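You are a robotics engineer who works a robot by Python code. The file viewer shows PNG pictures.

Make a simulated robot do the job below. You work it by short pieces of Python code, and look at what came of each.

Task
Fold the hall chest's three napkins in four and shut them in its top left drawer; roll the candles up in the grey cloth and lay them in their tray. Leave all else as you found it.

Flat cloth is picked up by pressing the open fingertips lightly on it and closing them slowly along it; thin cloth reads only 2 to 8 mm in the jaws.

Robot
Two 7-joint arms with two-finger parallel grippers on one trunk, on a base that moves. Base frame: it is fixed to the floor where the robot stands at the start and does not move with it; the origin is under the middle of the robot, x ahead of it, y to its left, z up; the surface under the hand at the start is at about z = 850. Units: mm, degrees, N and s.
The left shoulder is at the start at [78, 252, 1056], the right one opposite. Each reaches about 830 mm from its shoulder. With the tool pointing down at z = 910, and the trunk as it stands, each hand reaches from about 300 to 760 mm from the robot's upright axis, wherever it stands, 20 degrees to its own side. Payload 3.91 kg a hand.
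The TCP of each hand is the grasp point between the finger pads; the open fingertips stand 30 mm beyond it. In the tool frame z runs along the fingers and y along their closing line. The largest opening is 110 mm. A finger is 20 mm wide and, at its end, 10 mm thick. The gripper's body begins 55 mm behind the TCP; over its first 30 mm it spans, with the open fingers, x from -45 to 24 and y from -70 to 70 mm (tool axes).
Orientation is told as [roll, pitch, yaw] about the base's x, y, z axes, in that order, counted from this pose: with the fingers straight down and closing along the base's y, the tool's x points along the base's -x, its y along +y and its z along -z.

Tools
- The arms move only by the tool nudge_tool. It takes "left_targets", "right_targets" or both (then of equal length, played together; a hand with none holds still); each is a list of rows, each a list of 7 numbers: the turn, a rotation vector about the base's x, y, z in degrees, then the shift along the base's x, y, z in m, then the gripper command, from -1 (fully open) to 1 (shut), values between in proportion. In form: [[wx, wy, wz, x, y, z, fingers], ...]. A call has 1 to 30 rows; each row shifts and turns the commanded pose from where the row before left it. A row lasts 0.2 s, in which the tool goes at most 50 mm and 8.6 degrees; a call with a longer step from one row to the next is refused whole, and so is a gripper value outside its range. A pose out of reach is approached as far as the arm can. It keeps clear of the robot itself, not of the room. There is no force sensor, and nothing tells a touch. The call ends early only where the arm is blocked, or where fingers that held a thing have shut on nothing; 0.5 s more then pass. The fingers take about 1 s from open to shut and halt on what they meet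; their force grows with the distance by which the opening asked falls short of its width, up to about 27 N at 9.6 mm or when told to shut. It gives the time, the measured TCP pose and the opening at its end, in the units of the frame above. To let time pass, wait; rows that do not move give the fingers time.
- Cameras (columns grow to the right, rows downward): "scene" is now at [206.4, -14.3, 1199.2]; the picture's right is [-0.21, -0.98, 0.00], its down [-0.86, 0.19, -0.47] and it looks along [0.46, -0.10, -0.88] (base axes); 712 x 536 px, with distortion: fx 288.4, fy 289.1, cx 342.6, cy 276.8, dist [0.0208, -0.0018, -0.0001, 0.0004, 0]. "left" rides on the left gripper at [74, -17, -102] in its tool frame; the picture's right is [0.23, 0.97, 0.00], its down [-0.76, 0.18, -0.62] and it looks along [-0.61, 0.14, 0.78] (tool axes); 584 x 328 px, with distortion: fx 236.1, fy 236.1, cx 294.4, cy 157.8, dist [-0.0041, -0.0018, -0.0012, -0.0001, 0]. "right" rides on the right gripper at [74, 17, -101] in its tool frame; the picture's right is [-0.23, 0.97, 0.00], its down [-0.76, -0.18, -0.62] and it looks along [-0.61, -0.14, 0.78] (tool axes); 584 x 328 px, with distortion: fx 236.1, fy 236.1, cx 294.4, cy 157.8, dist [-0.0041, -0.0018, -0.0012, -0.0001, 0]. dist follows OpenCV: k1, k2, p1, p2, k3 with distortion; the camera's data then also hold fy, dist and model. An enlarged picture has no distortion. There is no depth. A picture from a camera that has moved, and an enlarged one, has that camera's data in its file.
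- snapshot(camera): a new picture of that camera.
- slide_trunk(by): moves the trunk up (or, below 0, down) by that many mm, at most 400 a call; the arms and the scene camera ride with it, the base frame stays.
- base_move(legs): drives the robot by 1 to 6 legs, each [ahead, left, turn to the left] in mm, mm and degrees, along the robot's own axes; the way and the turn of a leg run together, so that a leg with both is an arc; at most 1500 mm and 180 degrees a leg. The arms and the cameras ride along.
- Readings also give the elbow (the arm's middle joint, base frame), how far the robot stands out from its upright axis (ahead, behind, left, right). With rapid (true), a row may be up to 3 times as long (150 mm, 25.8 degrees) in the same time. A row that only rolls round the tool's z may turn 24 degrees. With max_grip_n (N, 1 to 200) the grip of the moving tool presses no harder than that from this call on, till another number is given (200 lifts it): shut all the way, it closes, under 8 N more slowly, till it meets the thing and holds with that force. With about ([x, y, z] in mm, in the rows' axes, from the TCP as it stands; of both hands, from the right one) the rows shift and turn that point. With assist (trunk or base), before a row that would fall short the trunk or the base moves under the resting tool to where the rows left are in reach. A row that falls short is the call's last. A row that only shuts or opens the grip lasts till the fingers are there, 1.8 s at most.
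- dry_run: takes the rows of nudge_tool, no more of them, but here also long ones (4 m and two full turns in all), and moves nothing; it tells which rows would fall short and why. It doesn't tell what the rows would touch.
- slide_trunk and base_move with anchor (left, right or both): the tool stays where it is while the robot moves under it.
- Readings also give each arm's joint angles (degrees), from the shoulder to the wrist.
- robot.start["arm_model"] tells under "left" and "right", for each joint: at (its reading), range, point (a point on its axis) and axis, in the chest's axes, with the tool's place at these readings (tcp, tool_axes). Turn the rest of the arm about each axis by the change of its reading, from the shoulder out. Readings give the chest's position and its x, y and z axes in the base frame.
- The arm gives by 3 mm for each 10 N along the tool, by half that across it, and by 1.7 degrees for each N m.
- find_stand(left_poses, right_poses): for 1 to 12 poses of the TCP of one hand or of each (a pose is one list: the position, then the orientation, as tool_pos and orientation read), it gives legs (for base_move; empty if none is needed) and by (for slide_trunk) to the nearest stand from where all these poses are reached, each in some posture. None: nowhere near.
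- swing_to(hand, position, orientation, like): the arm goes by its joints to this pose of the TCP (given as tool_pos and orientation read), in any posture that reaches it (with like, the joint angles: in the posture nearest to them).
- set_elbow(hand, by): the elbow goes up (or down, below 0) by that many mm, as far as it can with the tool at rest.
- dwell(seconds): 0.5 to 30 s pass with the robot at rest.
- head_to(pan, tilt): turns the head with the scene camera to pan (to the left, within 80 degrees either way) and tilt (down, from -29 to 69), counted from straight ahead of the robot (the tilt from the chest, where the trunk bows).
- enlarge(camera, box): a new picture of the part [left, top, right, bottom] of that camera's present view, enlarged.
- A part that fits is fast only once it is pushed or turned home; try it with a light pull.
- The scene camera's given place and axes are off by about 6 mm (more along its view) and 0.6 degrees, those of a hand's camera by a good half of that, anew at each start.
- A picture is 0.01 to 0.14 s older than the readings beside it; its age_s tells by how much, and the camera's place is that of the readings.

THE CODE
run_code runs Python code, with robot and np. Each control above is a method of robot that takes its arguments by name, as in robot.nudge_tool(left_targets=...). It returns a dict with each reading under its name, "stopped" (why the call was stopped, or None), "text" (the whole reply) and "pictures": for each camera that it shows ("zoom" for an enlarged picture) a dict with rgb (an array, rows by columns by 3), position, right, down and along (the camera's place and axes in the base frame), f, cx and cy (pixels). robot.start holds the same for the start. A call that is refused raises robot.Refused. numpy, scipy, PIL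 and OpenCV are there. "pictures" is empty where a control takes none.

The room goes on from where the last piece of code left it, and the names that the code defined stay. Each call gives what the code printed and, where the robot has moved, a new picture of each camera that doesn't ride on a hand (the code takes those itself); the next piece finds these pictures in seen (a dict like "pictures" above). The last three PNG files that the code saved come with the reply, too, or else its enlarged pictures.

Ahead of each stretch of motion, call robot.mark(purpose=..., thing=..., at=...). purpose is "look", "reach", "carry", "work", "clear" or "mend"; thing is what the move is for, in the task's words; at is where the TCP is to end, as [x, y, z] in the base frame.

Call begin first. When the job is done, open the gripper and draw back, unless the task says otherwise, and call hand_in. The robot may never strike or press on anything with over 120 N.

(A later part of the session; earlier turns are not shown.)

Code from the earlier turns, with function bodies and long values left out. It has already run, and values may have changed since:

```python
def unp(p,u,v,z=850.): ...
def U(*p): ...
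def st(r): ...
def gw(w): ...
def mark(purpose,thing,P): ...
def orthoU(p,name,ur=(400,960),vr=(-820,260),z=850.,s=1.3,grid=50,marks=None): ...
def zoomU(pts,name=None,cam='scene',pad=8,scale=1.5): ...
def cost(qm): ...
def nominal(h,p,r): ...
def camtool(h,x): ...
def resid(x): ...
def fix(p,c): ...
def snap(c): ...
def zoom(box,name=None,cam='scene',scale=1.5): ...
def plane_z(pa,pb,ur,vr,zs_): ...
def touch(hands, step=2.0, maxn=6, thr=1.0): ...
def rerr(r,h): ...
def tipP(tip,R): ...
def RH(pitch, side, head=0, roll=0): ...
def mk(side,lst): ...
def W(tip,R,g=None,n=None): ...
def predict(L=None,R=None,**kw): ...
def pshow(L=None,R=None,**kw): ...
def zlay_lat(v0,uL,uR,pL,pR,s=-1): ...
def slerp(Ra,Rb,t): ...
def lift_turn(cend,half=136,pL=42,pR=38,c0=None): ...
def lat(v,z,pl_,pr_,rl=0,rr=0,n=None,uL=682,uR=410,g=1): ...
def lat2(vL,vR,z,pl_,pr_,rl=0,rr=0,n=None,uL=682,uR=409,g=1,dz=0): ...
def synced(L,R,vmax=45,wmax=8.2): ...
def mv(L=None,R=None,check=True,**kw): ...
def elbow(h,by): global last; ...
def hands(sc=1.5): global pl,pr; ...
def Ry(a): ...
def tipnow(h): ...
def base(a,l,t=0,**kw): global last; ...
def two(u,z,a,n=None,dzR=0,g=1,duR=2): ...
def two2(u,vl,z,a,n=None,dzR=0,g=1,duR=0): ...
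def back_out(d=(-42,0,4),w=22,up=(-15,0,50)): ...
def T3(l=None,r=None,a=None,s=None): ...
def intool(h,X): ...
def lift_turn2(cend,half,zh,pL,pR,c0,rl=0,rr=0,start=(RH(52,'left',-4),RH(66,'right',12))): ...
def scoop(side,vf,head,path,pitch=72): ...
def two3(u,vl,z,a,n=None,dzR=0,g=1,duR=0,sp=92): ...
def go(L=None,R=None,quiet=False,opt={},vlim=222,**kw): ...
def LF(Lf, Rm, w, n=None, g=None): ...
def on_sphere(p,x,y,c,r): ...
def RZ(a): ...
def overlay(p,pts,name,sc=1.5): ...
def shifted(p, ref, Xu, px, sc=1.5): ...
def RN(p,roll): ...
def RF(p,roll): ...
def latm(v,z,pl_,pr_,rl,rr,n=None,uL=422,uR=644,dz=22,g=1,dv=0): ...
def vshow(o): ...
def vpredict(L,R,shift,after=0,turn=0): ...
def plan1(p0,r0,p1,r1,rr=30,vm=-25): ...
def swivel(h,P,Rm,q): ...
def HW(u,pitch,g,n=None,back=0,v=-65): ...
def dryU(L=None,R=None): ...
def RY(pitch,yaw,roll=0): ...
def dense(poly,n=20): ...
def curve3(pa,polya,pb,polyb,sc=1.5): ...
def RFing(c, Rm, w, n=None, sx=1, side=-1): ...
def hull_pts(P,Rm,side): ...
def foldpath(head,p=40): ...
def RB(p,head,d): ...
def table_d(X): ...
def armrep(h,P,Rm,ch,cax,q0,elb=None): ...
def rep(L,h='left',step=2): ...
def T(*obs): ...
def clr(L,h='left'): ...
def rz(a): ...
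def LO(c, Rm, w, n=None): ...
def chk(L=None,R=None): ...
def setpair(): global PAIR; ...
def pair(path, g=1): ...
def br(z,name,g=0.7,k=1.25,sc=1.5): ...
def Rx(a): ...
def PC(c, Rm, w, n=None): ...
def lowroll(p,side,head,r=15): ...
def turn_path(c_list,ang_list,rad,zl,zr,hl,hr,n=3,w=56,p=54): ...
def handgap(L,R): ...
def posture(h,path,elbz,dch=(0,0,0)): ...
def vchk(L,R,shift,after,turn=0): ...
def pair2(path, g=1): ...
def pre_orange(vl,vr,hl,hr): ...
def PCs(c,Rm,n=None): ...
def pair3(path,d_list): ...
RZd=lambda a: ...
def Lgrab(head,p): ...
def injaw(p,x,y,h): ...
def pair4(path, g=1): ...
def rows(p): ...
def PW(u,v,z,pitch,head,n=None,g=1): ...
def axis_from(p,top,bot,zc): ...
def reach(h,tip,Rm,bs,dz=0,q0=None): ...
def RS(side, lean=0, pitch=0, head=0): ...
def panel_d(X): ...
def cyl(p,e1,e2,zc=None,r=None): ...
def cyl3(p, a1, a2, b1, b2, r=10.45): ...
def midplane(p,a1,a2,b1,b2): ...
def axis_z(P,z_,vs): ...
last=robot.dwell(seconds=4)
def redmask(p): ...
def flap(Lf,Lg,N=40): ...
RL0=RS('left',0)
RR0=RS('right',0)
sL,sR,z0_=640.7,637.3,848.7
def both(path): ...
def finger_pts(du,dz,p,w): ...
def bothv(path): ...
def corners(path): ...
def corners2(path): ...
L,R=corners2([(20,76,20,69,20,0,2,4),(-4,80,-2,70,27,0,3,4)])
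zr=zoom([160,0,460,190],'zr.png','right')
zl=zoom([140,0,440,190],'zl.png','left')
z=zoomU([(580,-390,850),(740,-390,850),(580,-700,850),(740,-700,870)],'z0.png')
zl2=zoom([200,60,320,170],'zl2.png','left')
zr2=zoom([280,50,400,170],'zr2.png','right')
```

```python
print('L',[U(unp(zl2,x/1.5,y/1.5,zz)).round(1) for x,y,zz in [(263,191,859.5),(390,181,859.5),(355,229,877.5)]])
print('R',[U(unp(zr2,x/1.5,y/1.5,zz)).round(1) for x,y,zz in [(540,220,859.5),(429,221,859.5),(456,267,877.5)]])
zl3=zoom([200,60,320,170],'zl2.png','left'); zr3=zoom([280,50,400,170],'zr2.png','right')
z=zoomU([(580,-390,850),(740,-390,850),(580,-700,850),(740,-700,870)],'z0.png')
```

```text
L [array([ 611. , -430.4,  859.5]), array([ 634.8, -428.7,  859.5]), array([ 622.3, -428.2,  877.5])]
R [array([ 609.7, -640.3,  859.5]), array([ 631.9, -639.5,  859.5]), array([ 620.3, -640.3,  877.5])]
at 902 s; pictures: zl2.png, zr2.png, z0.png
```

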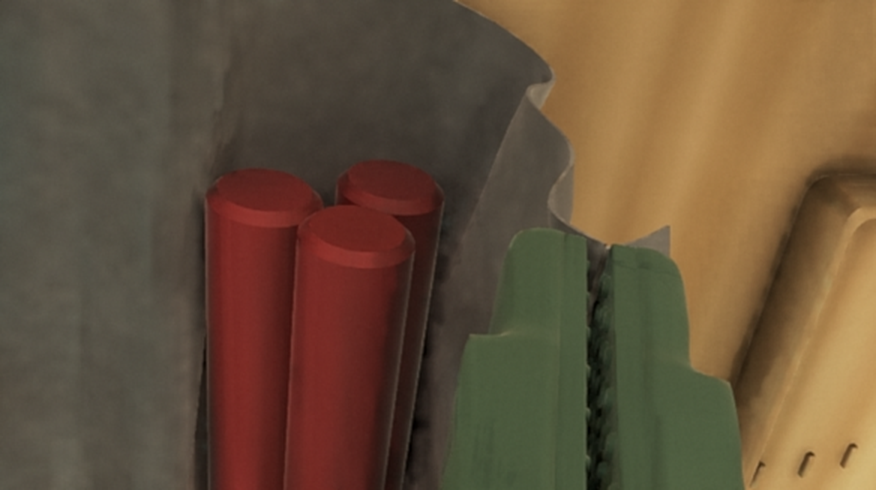

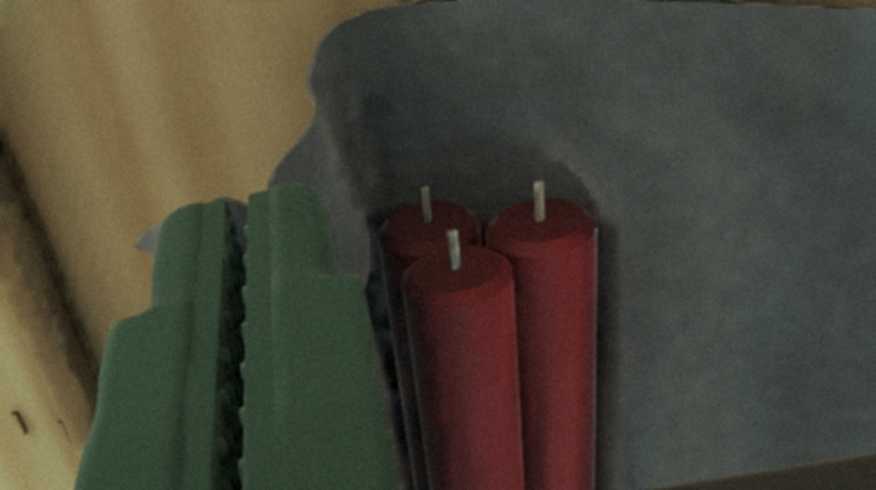

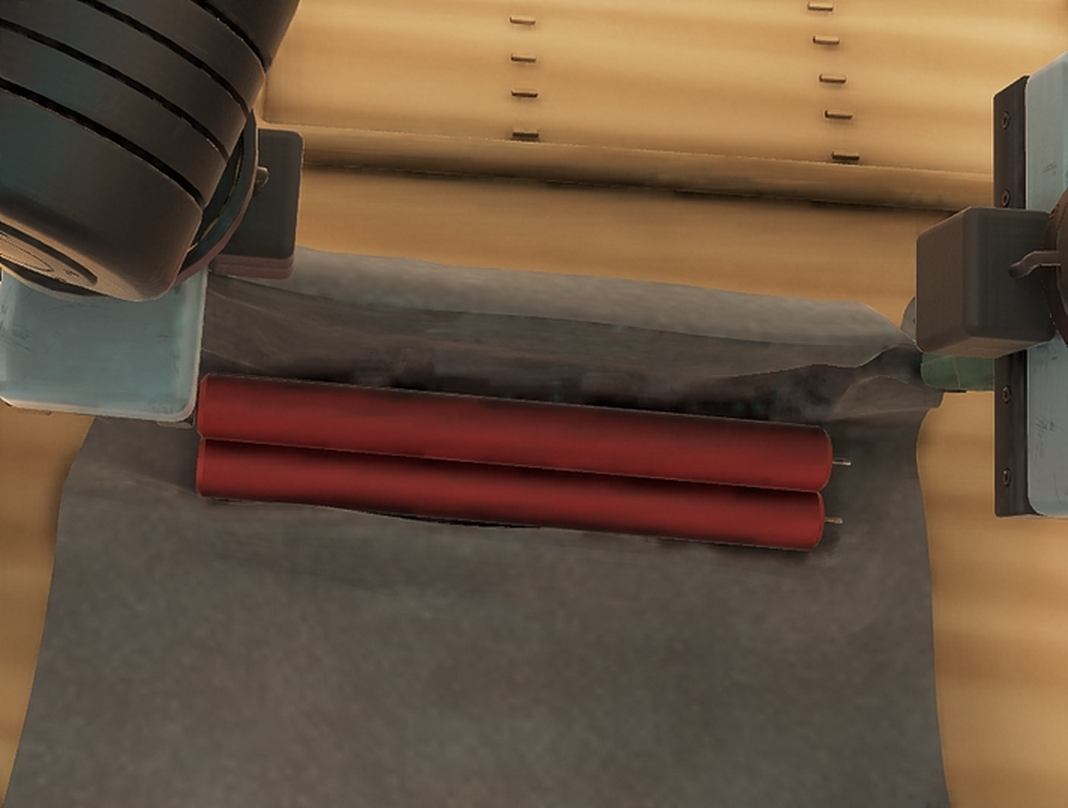

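```python
sL,sR=622.7,620.6
L,R=corners2([(-1,74,0,66,30,0,2,4),(-18,62,-15,56,32,0,2,4),(-28,44,-24,40,32,0,2,4)])
chk(L,R)
mark('work','grey cloth',(sL-45,-410,z0_+45))
r=mv(L,R)
zr=zoom([160,0,460,190],'zr.png','right'); zl=zoom([140,0,440,190],'zl.png','left')
z=zoomU([(560,-390,850),(720,-390,850),(560,-700,850),(720,-700,870)],'z0.png')
```

```text
left err 0.0 fore-panel 339 wrist-table/panel [184. 263.] hull panel 157.0 table 78.0 low v None | elbow v -175.0 -163.0 end [ 516. -175. 1276.] q2 10.0 q4 120.0 q6 -65.0 -59.0 q7 23.0 35.0
right err 0.0 fore-panel 307 wrist-table/panel [180. 259.] hull panel 153.0 table 74.0 low v None | elbow v -960.0 -952.0 end [ 388. -960. 1088.] q2 50.0 q4 131.0 q6 -85.0 -84.0 q7 -16.0 -11.0
left t 903.3 at [ 579.4 -408.9  917.9] err [ 0.6  1.1 -0.2] rot err [-0.3 -0.1  0. ] w 2.1 elbow [ 516. -175. 1278.] q [ 122.   10. -131.  120.   49.  -64.   36.]
right t 903.3 at [ 581.1 -666.1  914.8] err [ 0.4 -0.1  0.7] rot err [0.1 0.3 0.2] w 1.8 elbow [ 389. -961. 1091.] q [ 74.  52. -81. 131.  32. -83. -11.]
at 904 s; pictures: scene, zr.png, zl.png, z0.png
```

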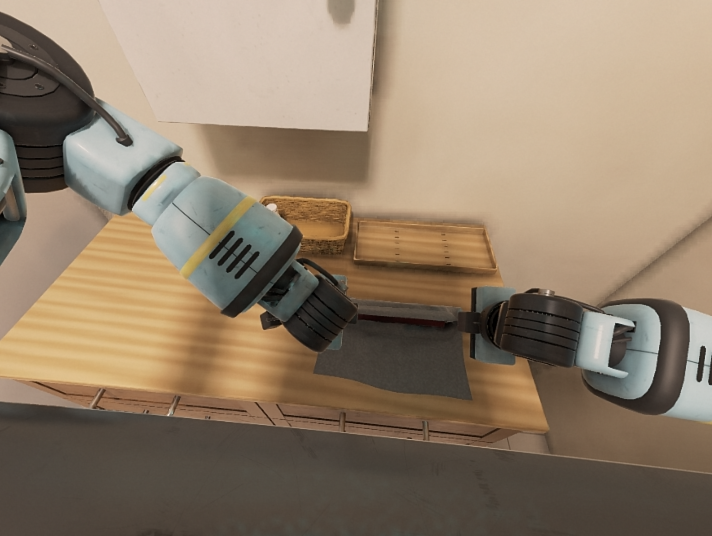

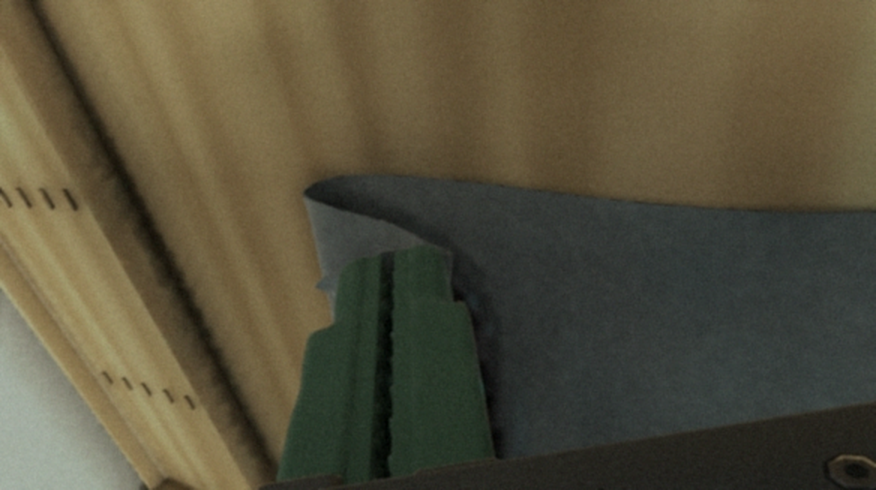

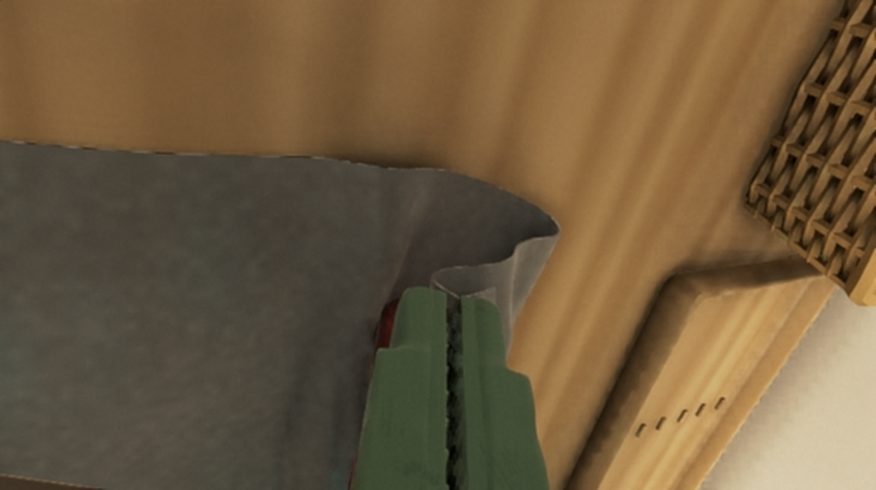

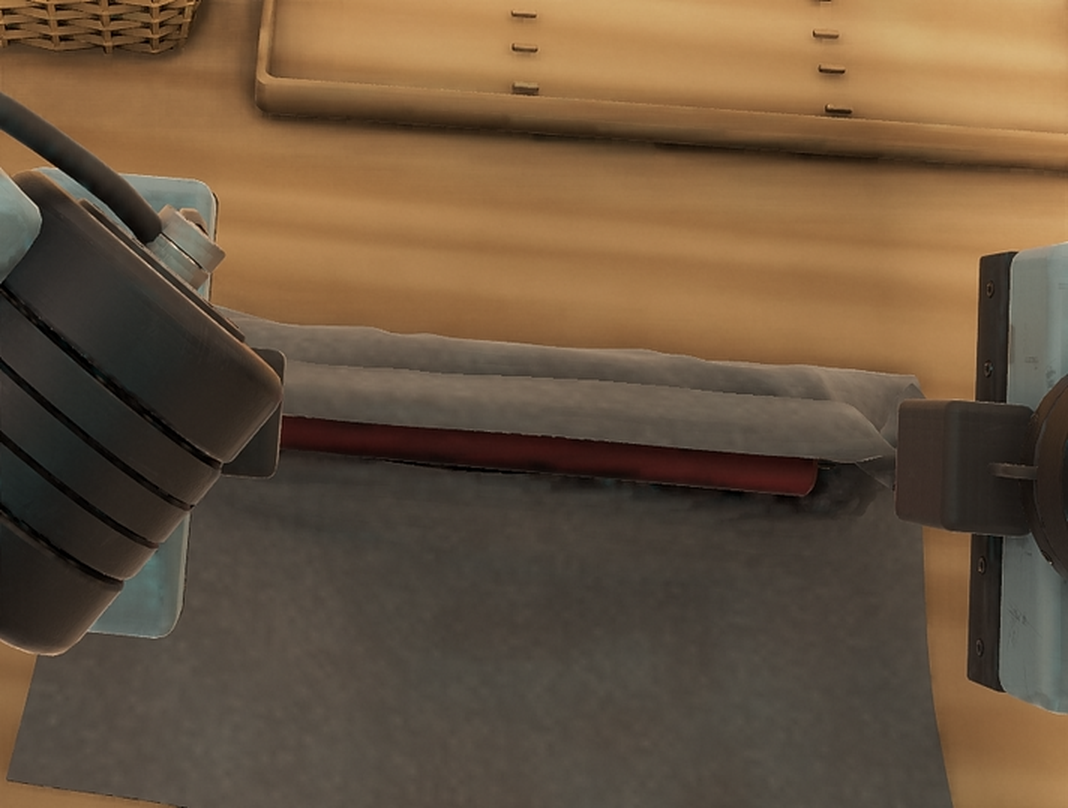

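```python
print('far bulge',[U(unp(z,x/1.5,y/1.5,zz)).round() for x,y,zz in [(600,350,865),(600,350,885),(918,378,860)]], U(unp(zl,558/1.5,232/1.5,856)).round(), U(unp(zr,305/1.5,193/1.5,856)).round())
L,R=corners2([(-36,30,-31,28,30,0,2,4),(-41,17,-35,16,26,0,2,4)])
chk(L,R)
r=mv(L,R)
zr=zoom([160,0,460,190],'zr.png','right'); zl=zoom([140,0,440,190],'zl.png','left')
z=zoomU([(560,-390,850),(720,-390,850),(560,-700,850),(720,-700,870)],'z0.png')
```

```text
far bulge [array([ 647., -569.,  865.]), array([ 634., -565.,  885.]), array([ 649., -678.,  860.])] [ 662. -405.  856.] [ 648. -676.  856.]
left err 0.0 fore-panel 323 wrist-table/panel [165. 244.] hull panel 141.0 table 62.0 low v None | elbow v -179.0 -178.0 end [ 519. -178. 1264.] q2 10.0 q4 120.0 q6 -64.0 -61.0 q7 32.0 35.0
right err 0.0 fore-panel 296 wrist-table/panel [164. 243.] hull panel 140.0 table 61.0 low v None | elbow v -960.0 -958.0 end [ 390. -958. 1085.] q2 51.0 q4 130.0 q6 -83.0 -83.0 q7 -12.0 -10.0
left t 905.6 at [ 569.4 -409.6  892.5] err [ 0.8  0.4 -0.2] rot err [-0.2 -0.1  0. ] w 2.1 elbow [ 519. -165. 1249.] q [ 117.   12. -128.  118.   52.  -64.   30.]
right t 905.6 at [ 573.  -665.8  892. ] err [0.5 0.2 0.3] rot err [-0.1  0.  -0.2] w 1.8 elbow [ 391. -957. 1085.] q [ 72.  51. -81. 128.  36. -83. -12.]
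at 906 s; pictures: scene, zr.png, zl.png, z0.png
```

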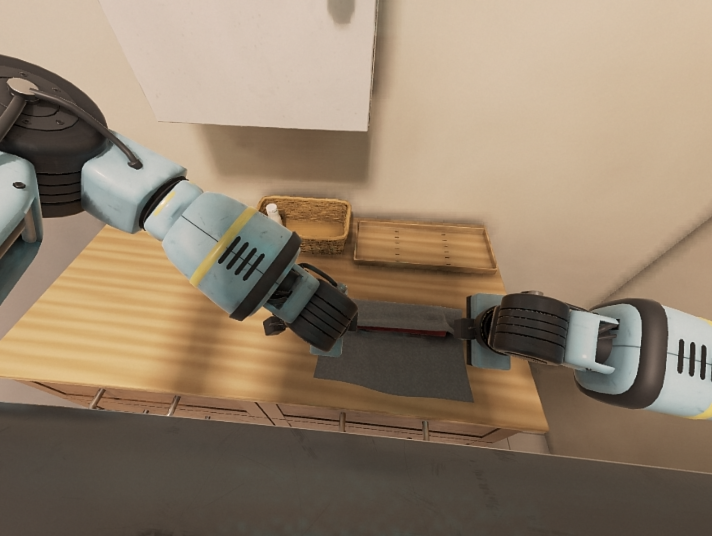

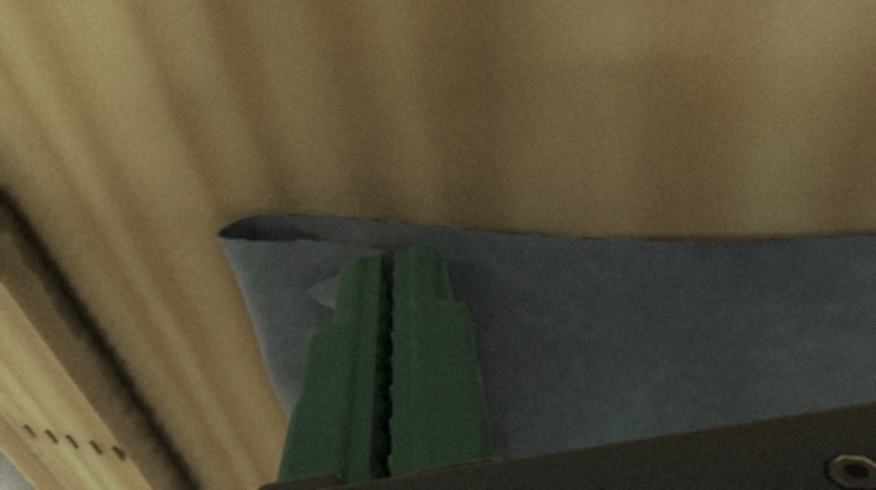

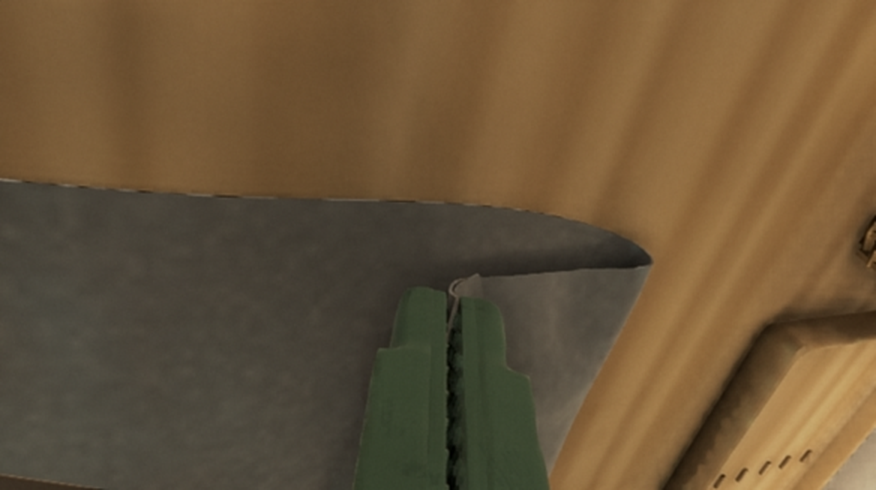

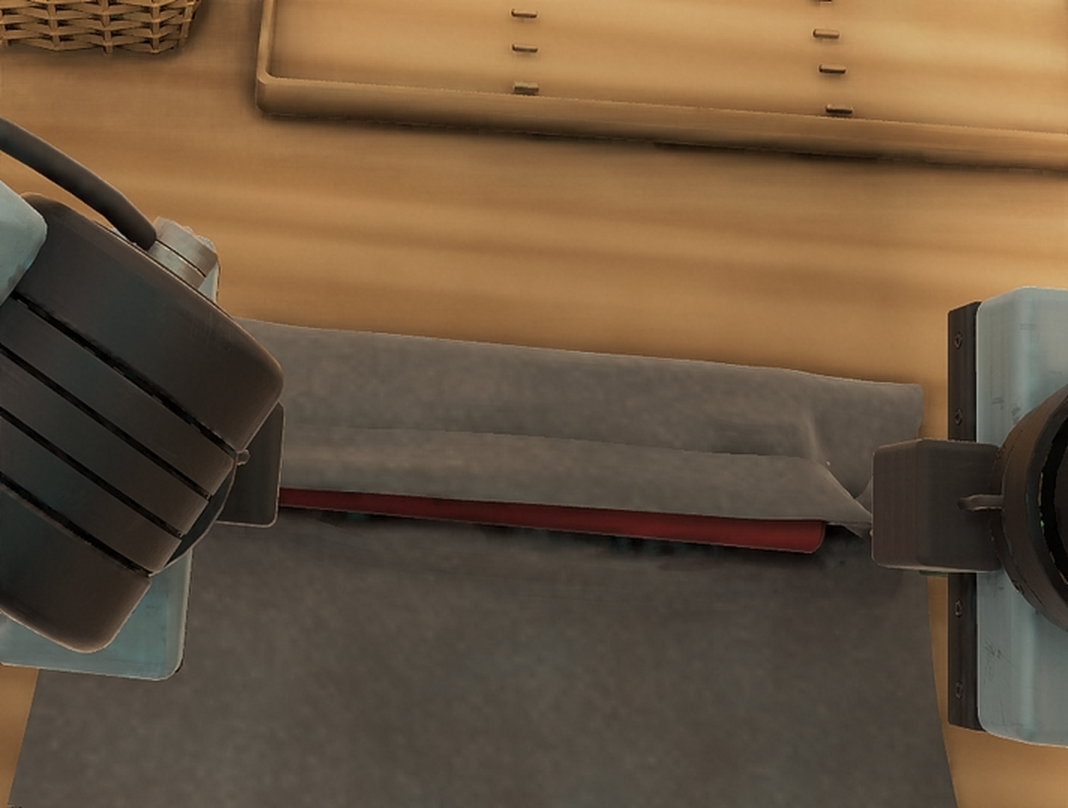

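```python
L,R=corners2([(-42,15,-38,14,24,8,1,4),(-44,17,-40,16,22,22,2,4),(-52,34,-48,34,15,22,2,5),(-70,45,-66,45,8,22,2,5)])
chk(L,R)
mark('clear','grey cloth',(sL-70,-409,z0_+75))
r=mv(L,R)
zr=zoom([160,0,460,190],'zr.png','right'); zl=zoom([140,0,440,190],'zl.png','left')
z=zoomU([(440,-380,850),(690,-380,850),(440,-700,850),(690,-700,870)],'z0.png')
```

```text
left err 0.0 fore-panel 322 wrist-table/panel [165. 244.] hull panel 142.0 table 63.0 low v None | elbow v -164.0 -144.0 end [ 512. -144. 1270.] q2 12.0 q4 117.0 q6 -62.0 -60.0 q7 9.0 28.0
right err 0.0 fore-panel 297 wrist-table/panel [164. 243.] hull panel 141.0 table 62.0 low v None | elbow v -957.0 -953.0 end [ 407. -953. 1105.] q2 50.0 q4 127.0 q6 -91.0 -83.0 q7 -17.0 -13.0
left t 907.5 at [ 548.9 -408.9  923.6] err [0.4 0.1 0.2] rot err [-0.2  0.  -0.1] w 22.0 elbow [ 512. -146. 1275.] q [ 121.   16. -123.  115.   81.  -59.    9.]
right t 907.5 at [ 551.  -667.6  924.3] err [ 0.6 -0.6  0.9] rot err [ 0.2  0.2 -0.2] w 21.7 elbow [ 407. -953. 1104.] q [ 78.  50. -76. 125.  62. -91. -17.]
at 907 s; pictures: scene, zr.png, zl.png, z0.png
```

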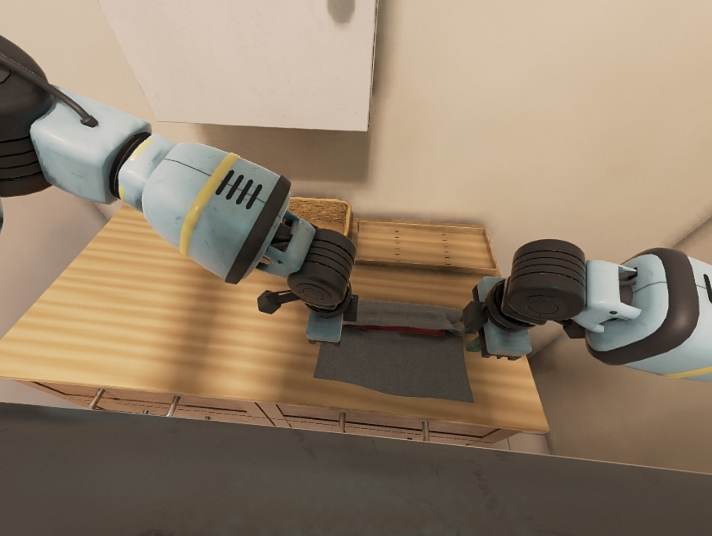

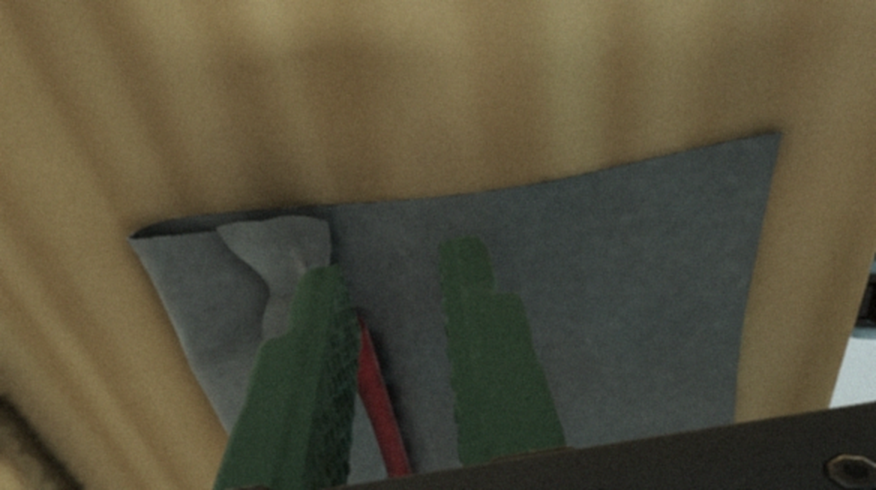

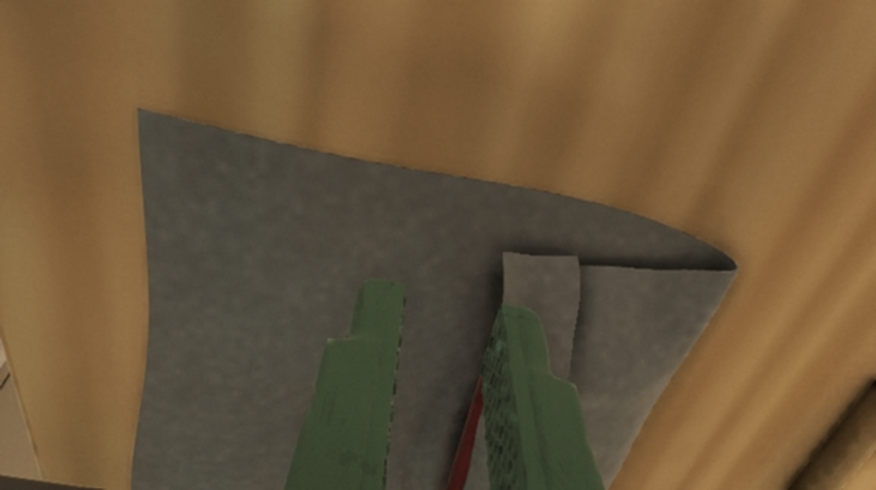

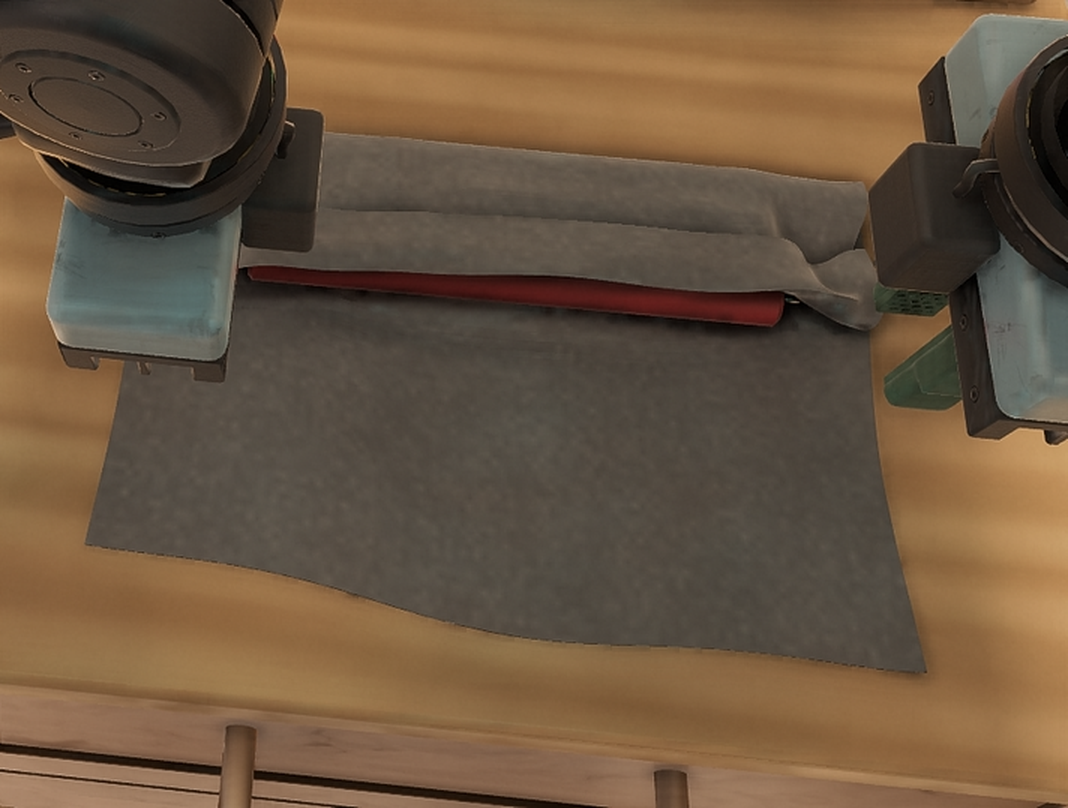

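```python
print('L',[U(unp(zl,x/1.5,y/1.5,zz)).round(1) for x,y,zz in [(737,267,855),(503,253,860),(578,256,862),(138,108,849),(640,430,862),(470,400,860),(449,485,860)]])
print('R',[U(unp(zr,x/1.5,y/1.5,zz)).round(1) for x,y,zz in [(130,237,855),(330,228,858),(217,229,860),(781,131,849),(225,425,862),(366,325,860),(410,472,860)]])
print('S',[U(unp(z,x/1.5,y/1.5,zz)).round(1) for x,y,zz in [(85,545,849),(926,672,849),(520,638,849),(520,308,855),(520,275,872),(520,217,873),(520,148,868)]])
orthoU(z,'oc.png',ur=(420,700),vr=(-720,-370),z=860,s=2.8,grid=50)
zl2=zoom([280,80,410,190],'zl2.png','left'); zr2=zoom([190,60,320,190],'zr2.png','right')
```

```text
L [array([ 652.8, -398.6,  855. ]), array([ 573.7, -403.7,  860. ]), array([ 595.3, -400.2,  862. ]), array([ 476.5, -385.8,  849. ]), array([ 645.3, -464. ,  862. ]), array([ 577.6, -458.4,  860. ]), array([ 579.9, -501.3,  860. ])]
R [array([ 644.1, -678.2,  855. ]), array([ 579. , -671.4,  858. ]), array([ 611.8, -677.6,  860. ]), array([ 461.6, -672.8,  849. ]), array([ 641.1, -605.1,  862. ]), array([ 576.6, -639.2,  860. ]), array([ 577.2, -572.3,  860. ])]
S [array([ 477.4, -388. ,  849. ]), array([ 462.2, -673.6,  849. ]), array([ 460.3, -539.1,  849. ]), array([ 580.9, -540.5,  855. ]), array([ 585.7, -538.1,  872. ]), array([ 610.3, -538.4,  873. ]), array([ 645.6, -539.8,  868. ])]
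at 907 s; pictures: oc.png, zl2.png, zr2.png
```

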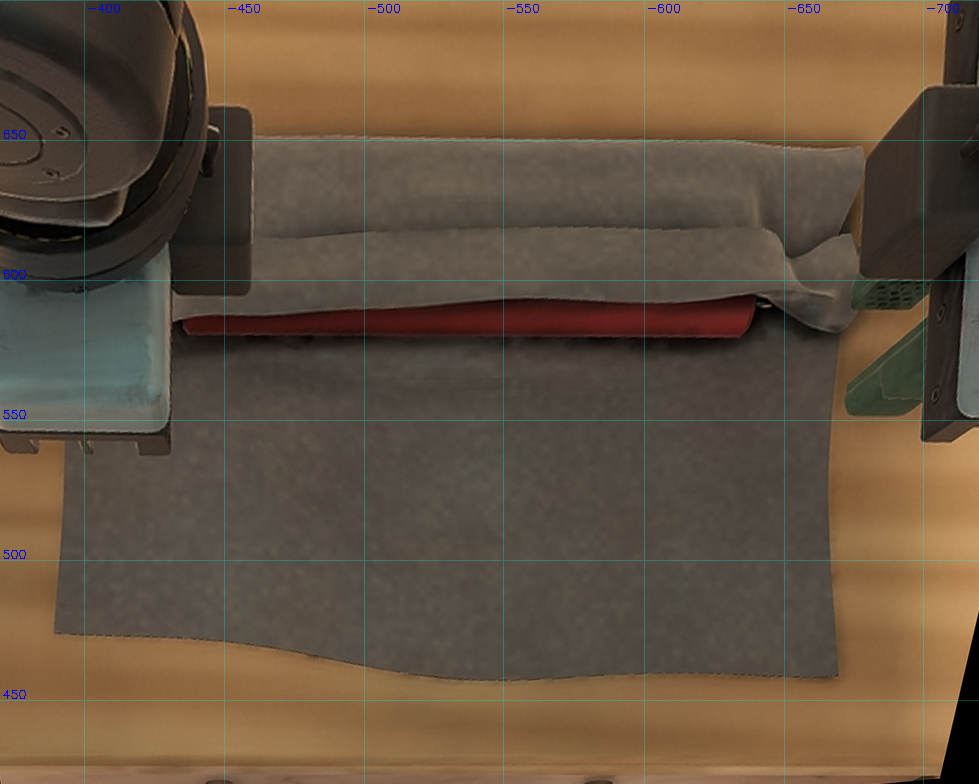

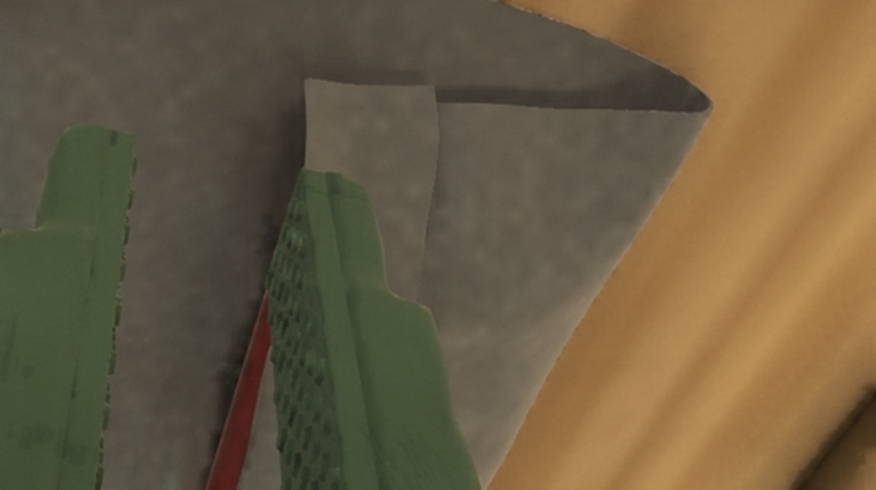

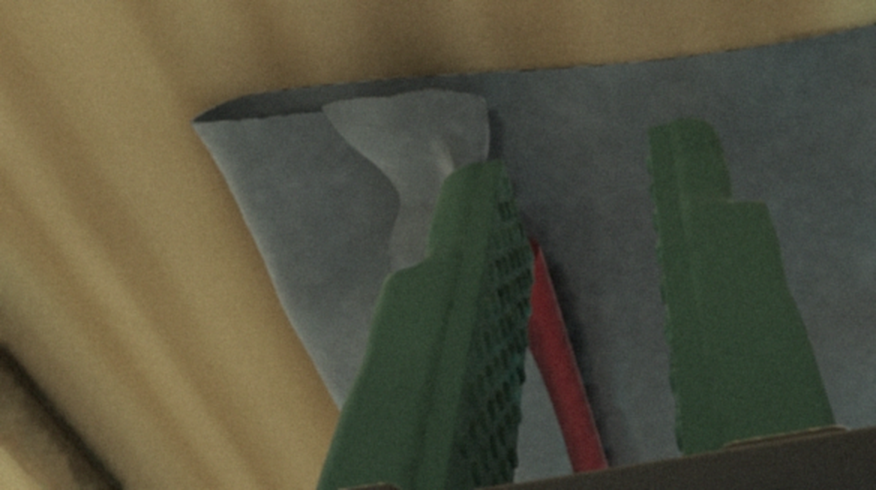

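```python
vL,vR=-465,-610
L=[W((590,-430,898),RS('left',0,4),gw(10),2),W((632,-460,890),RL0,1,2),W((637,vL,877),RL0,1,2),W((637,vL,872),RL0,1,1)]
R=[W((590,-645,898),RS('right',0,4),gw(10),2),W((629,-614,890),RR0,1,2),W((634,vR,877),RR0,1,2),W((634,vR,872),RR0,1,1)]
chk(L,R); print(handgap(L,R))
L2=L+[W((450,vL,872),RL0,1)]; R2=R+[W((450,vR,872),RR0,1)]
chk(L2,R2); print(handgap(L2,R2)); print(dryU(L2,R2))
```

```text
left err 0.0 fore-panel 341 wrist-table/panel [188. 267.] hull panel 187.0 table 108.0 low v None | elbow v -208.0 -155.0 end [ 525. -208. 1221.] q2 5.0 q4 108.0 q6 -65.0 -59.0 q7 -18.0 3.0
right err 0.0 fore-panel 322 wrist-table/panel [188. 267.] hull panel 187.0 table 108.0 low v None | elbow v -937.0 -870.0 end [ 467. -870. 1092.] q2 32.0 q4 120.0 q6 -94.0 -92.0 q7 -28.0 -19.0
[113.  91.  61.  30.  26.  21.  21.]
left err 0.0 fore-panel 341 wrist-table/panel [188. 267.] hull panel 187.0 table 108.0 low v None | elbow v -208.0 -155.0 end [ 523. -208. 1246.] q2 5.0 q4 118.0 q6 -65.0 -59.0 q7 -18.0 22.0
right err 0.0 fore-panel 306 wrist-table/panel [188. 267.] hull panel 187.0 table 108.0 low v None | elbow v -937.0 -870.0 end [ 421. -916. 1066.] q2 32.0 q4 135.0 q6 -98.0 -92.0 q7 -28.0 -1.0
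[113.  91.  61.  30.  26.  21.  21.  21.  21.  21.  21.  21.]
every row is in reach
at 907 s; pictures: scene
```

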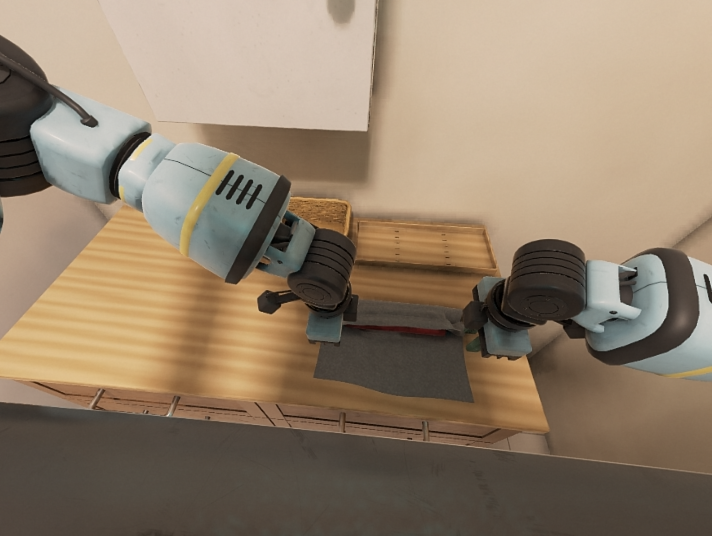

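```python
hands()
z=zoomU([[440,-370,850],[440,-700,850],[700,-370,850],[700,-700,850]],'z0.png')
st(last)
```

```text
stopped None; time_s 907.5; robot x, y, heading [109.4, -477.4, -5.0]; stands out [440.0, 280.0, 380.0, 560.0]; chest position [129.8, -481.2, 1219.4]; chest axes [[0.9504, -0.0801, -0.3004], [0.084, 0.9965, 0.0001], [0.2993, -0.0253, 0.9538]]; trunk travel left (down, up) [-469.0, 45.0]; head pan, tilt [5.0, 51.9]; 
left uvz [ 548.9 -408.9  923.6] ori [8.0, -0.2, -95.4] w 22.0 elbow [ 512. -146. 1275.] q [121.2, 15.7, -123.4, 114.6, 81.2, -58.6, 9.2]
right uvz [ 551.  -667.6  924.3] ori [-7.8, -0.2, 84.5] w 21.7 elbow [ 407. -953. 1104.] q [78.2, 49.9, -75.8, 125.1, 62.5, -91.0, -17.3]
at 907 s; pictures: l0.png, r0.png, z0.png
```

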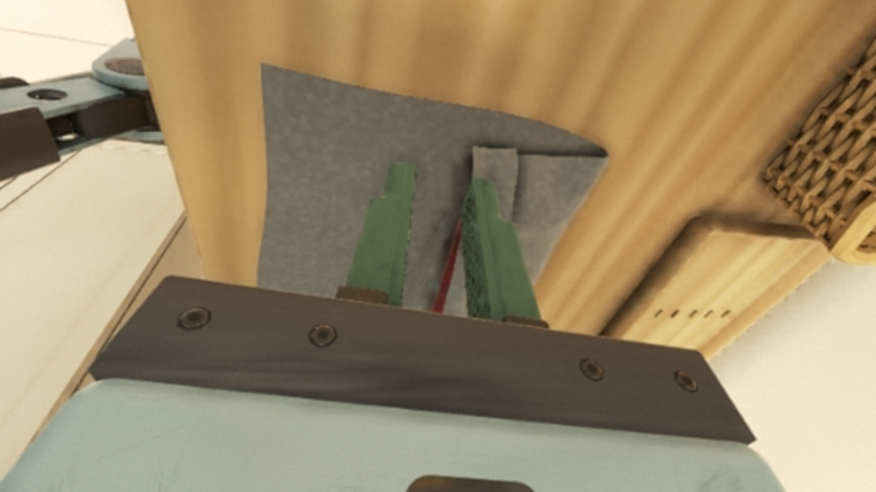

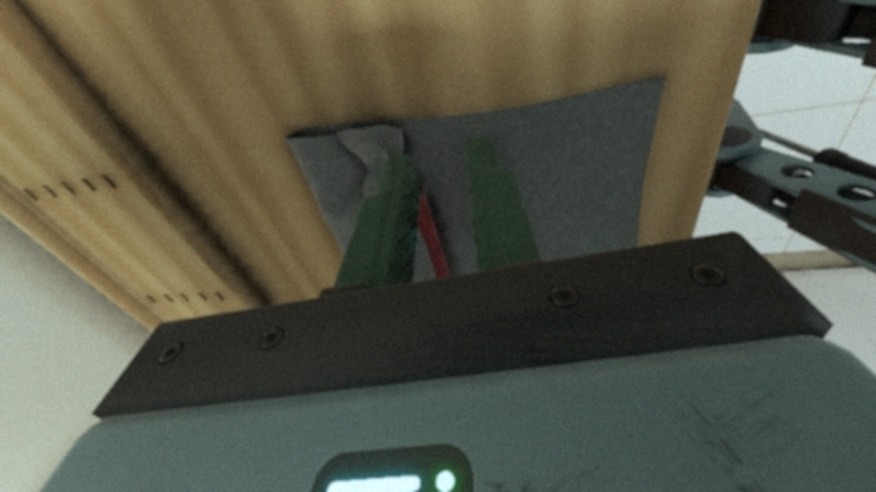

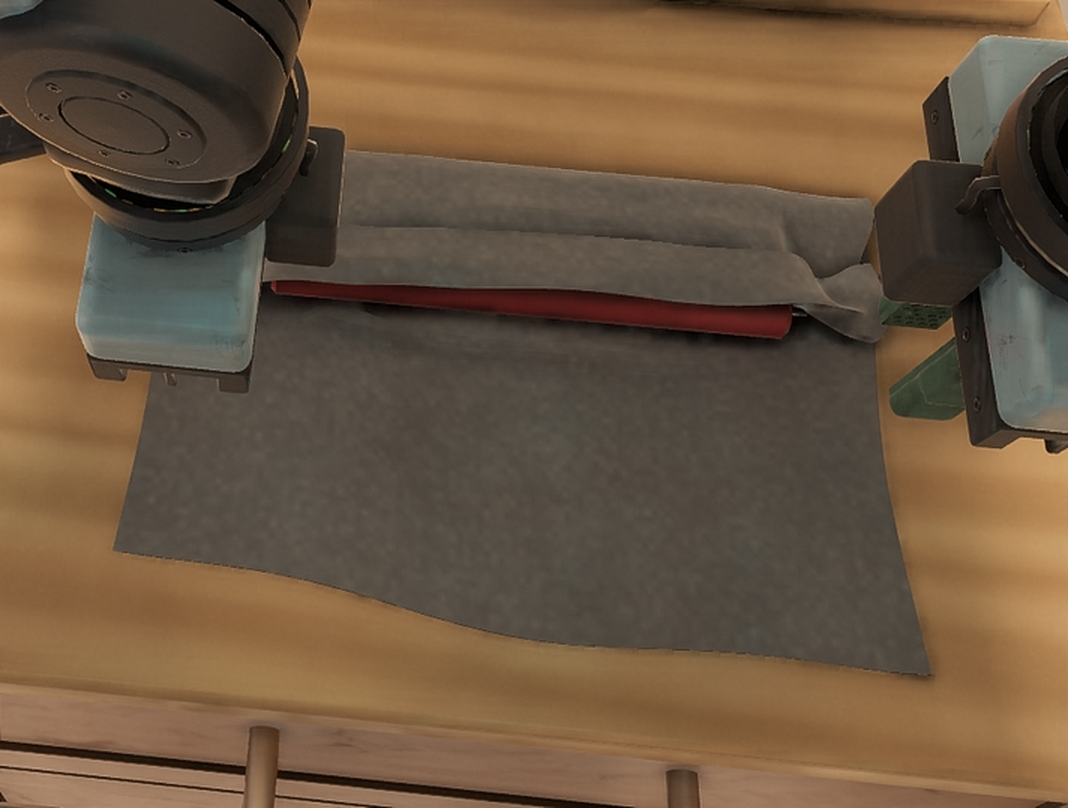

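```python
mark('reach','grey cloth with the candles',[637,-465,902])
r=mv(L,R)
st(r)
touch(['left','right'],step=1.5,maxn=5,thr=0.6)
print(tipnow('left'),tipnow('right'))
hands()
z=zoomU([[440,-370,850],[440,-700,850],[700,-370,850],[700,-700,850]],'z0.png')
```

```text
left t 909.3 at [ 637.8 -464.8  902.3] err [0.8 0.2 0.3] rot err [-0.1 -0.1  0. ] w 0.0 elbow [ 524. -210. 1225.] q [ 112.    5. -118.   81.   99.  -64.  -18.]
right t 909.3 at [ 634.8 -609.9  902.5] err [0.8 0.1 0.5] rot err [ 0.   0.2 -0.1] w 0.0 elbow [ 468. -869. 1094.] q [ 82.  32. -77.  97.  69. -92. -28.]
stopped None; time_s 909.3; robot x, y, heading [109.4, -477.4, -5.0]; stands out [540.0, 280.0, 320.0, 470.0]; chest position [129.6, -481.2, 1219.6]; chest axes [[0.9507, -0.0801, -0.2996], [0.084, 0.9965, 0.0], [0.2985, -0.0252, 0.9541]]; trunk travel left (down, up) [-469.0, 45.0]; head pan, tilt [5.0, 51.9]; 
left uvz [ 637.8 -464.8  902.3] ori [0.1, -0.1, -95.3] w 0.0 elbow [ 524. -210. 1225.] q [111.7, 5.0, -118.0, 81.0, 99.3, -63.5, -17.8]
right uvz [ 634.8 -609.9  902.5] ori [0.2, 0.0, 84.6] w 0.0 elbow [ 468. -869. 1094.] q [82.3, 32.1, -76.7, 96.8, 69.2, -91.9, -27.6]
left cmd 900.5 z 900.3 lag -0.5
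right cmd 900.5 z 900.2 lag -0.8
left cmd 899.0 z 900.1 lag 0.8
right cmd 899.0 z 899.8 lag 0.3
right cmd 897.5 z 899.5 lag 1.5
[ 637. -465.  869.] [ 634.  -610.   867.5]
at 911 s; pictures: scene, l0.png, r0.png, z0.png
```

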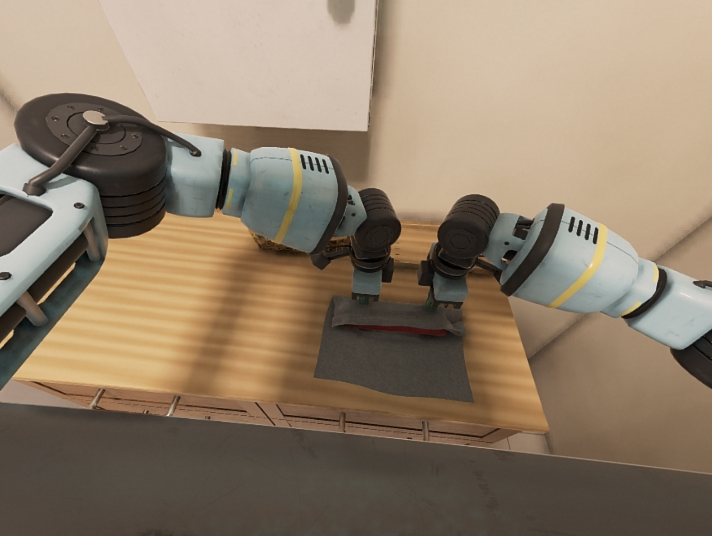

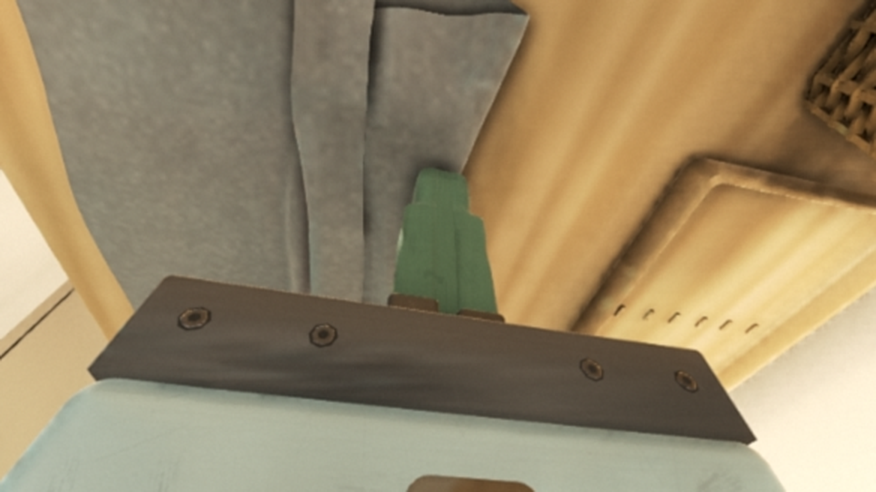

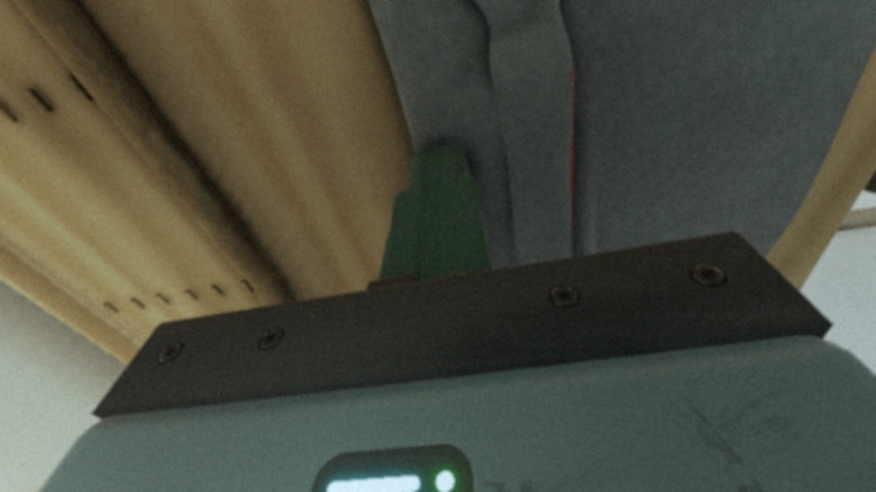

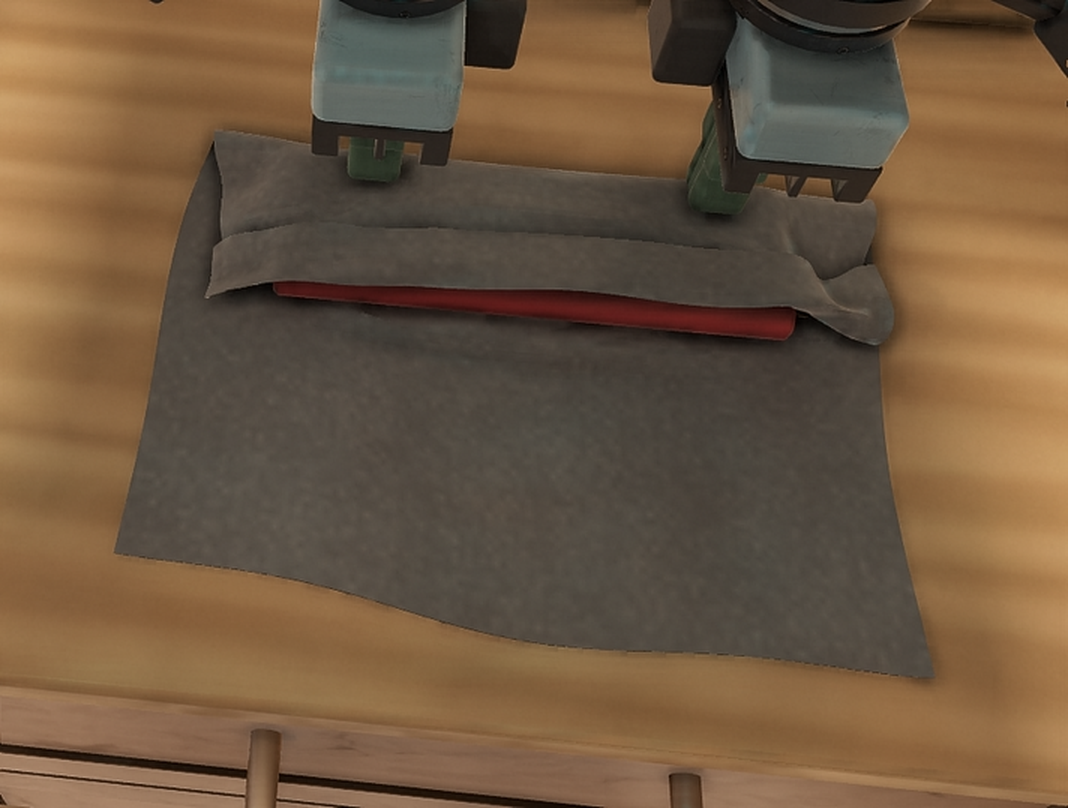

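```python
mark('work','roll the candles up in the grey cloth',[541,-465,899])
r=mv([W([592,-465,869],RL0,1,6)],[W([589,-610,868.5],RR0,1,6)])
hands()
z=zoomU([[440,-370,850],[440,-700,850],[700,-370,850],[700,-700,850]],'z0.png')
```

```text
left t 912.3 at [ 592.5 -464.2  900.2] err [0.5 0.8 1.2] rot err [ 0.  -0.1 -0. ] w 0.0 elbow [ 523. -202. 1236.] q [ 113.    6. -120.   92.   96.  -61.   -8.]
right t 912.3 at [ 589.2 -610.2  900. ] err [ 0.2 -0.2  1.5] rot err [-0.1  0.1 -0.1] w 0.0 elbow [ 454. -887. 1087.] q [ 80.  36. -77. 107.  68. -93. -21.]
at 912 s; pictures: scene, l0.png, r0.png, z0.png
```

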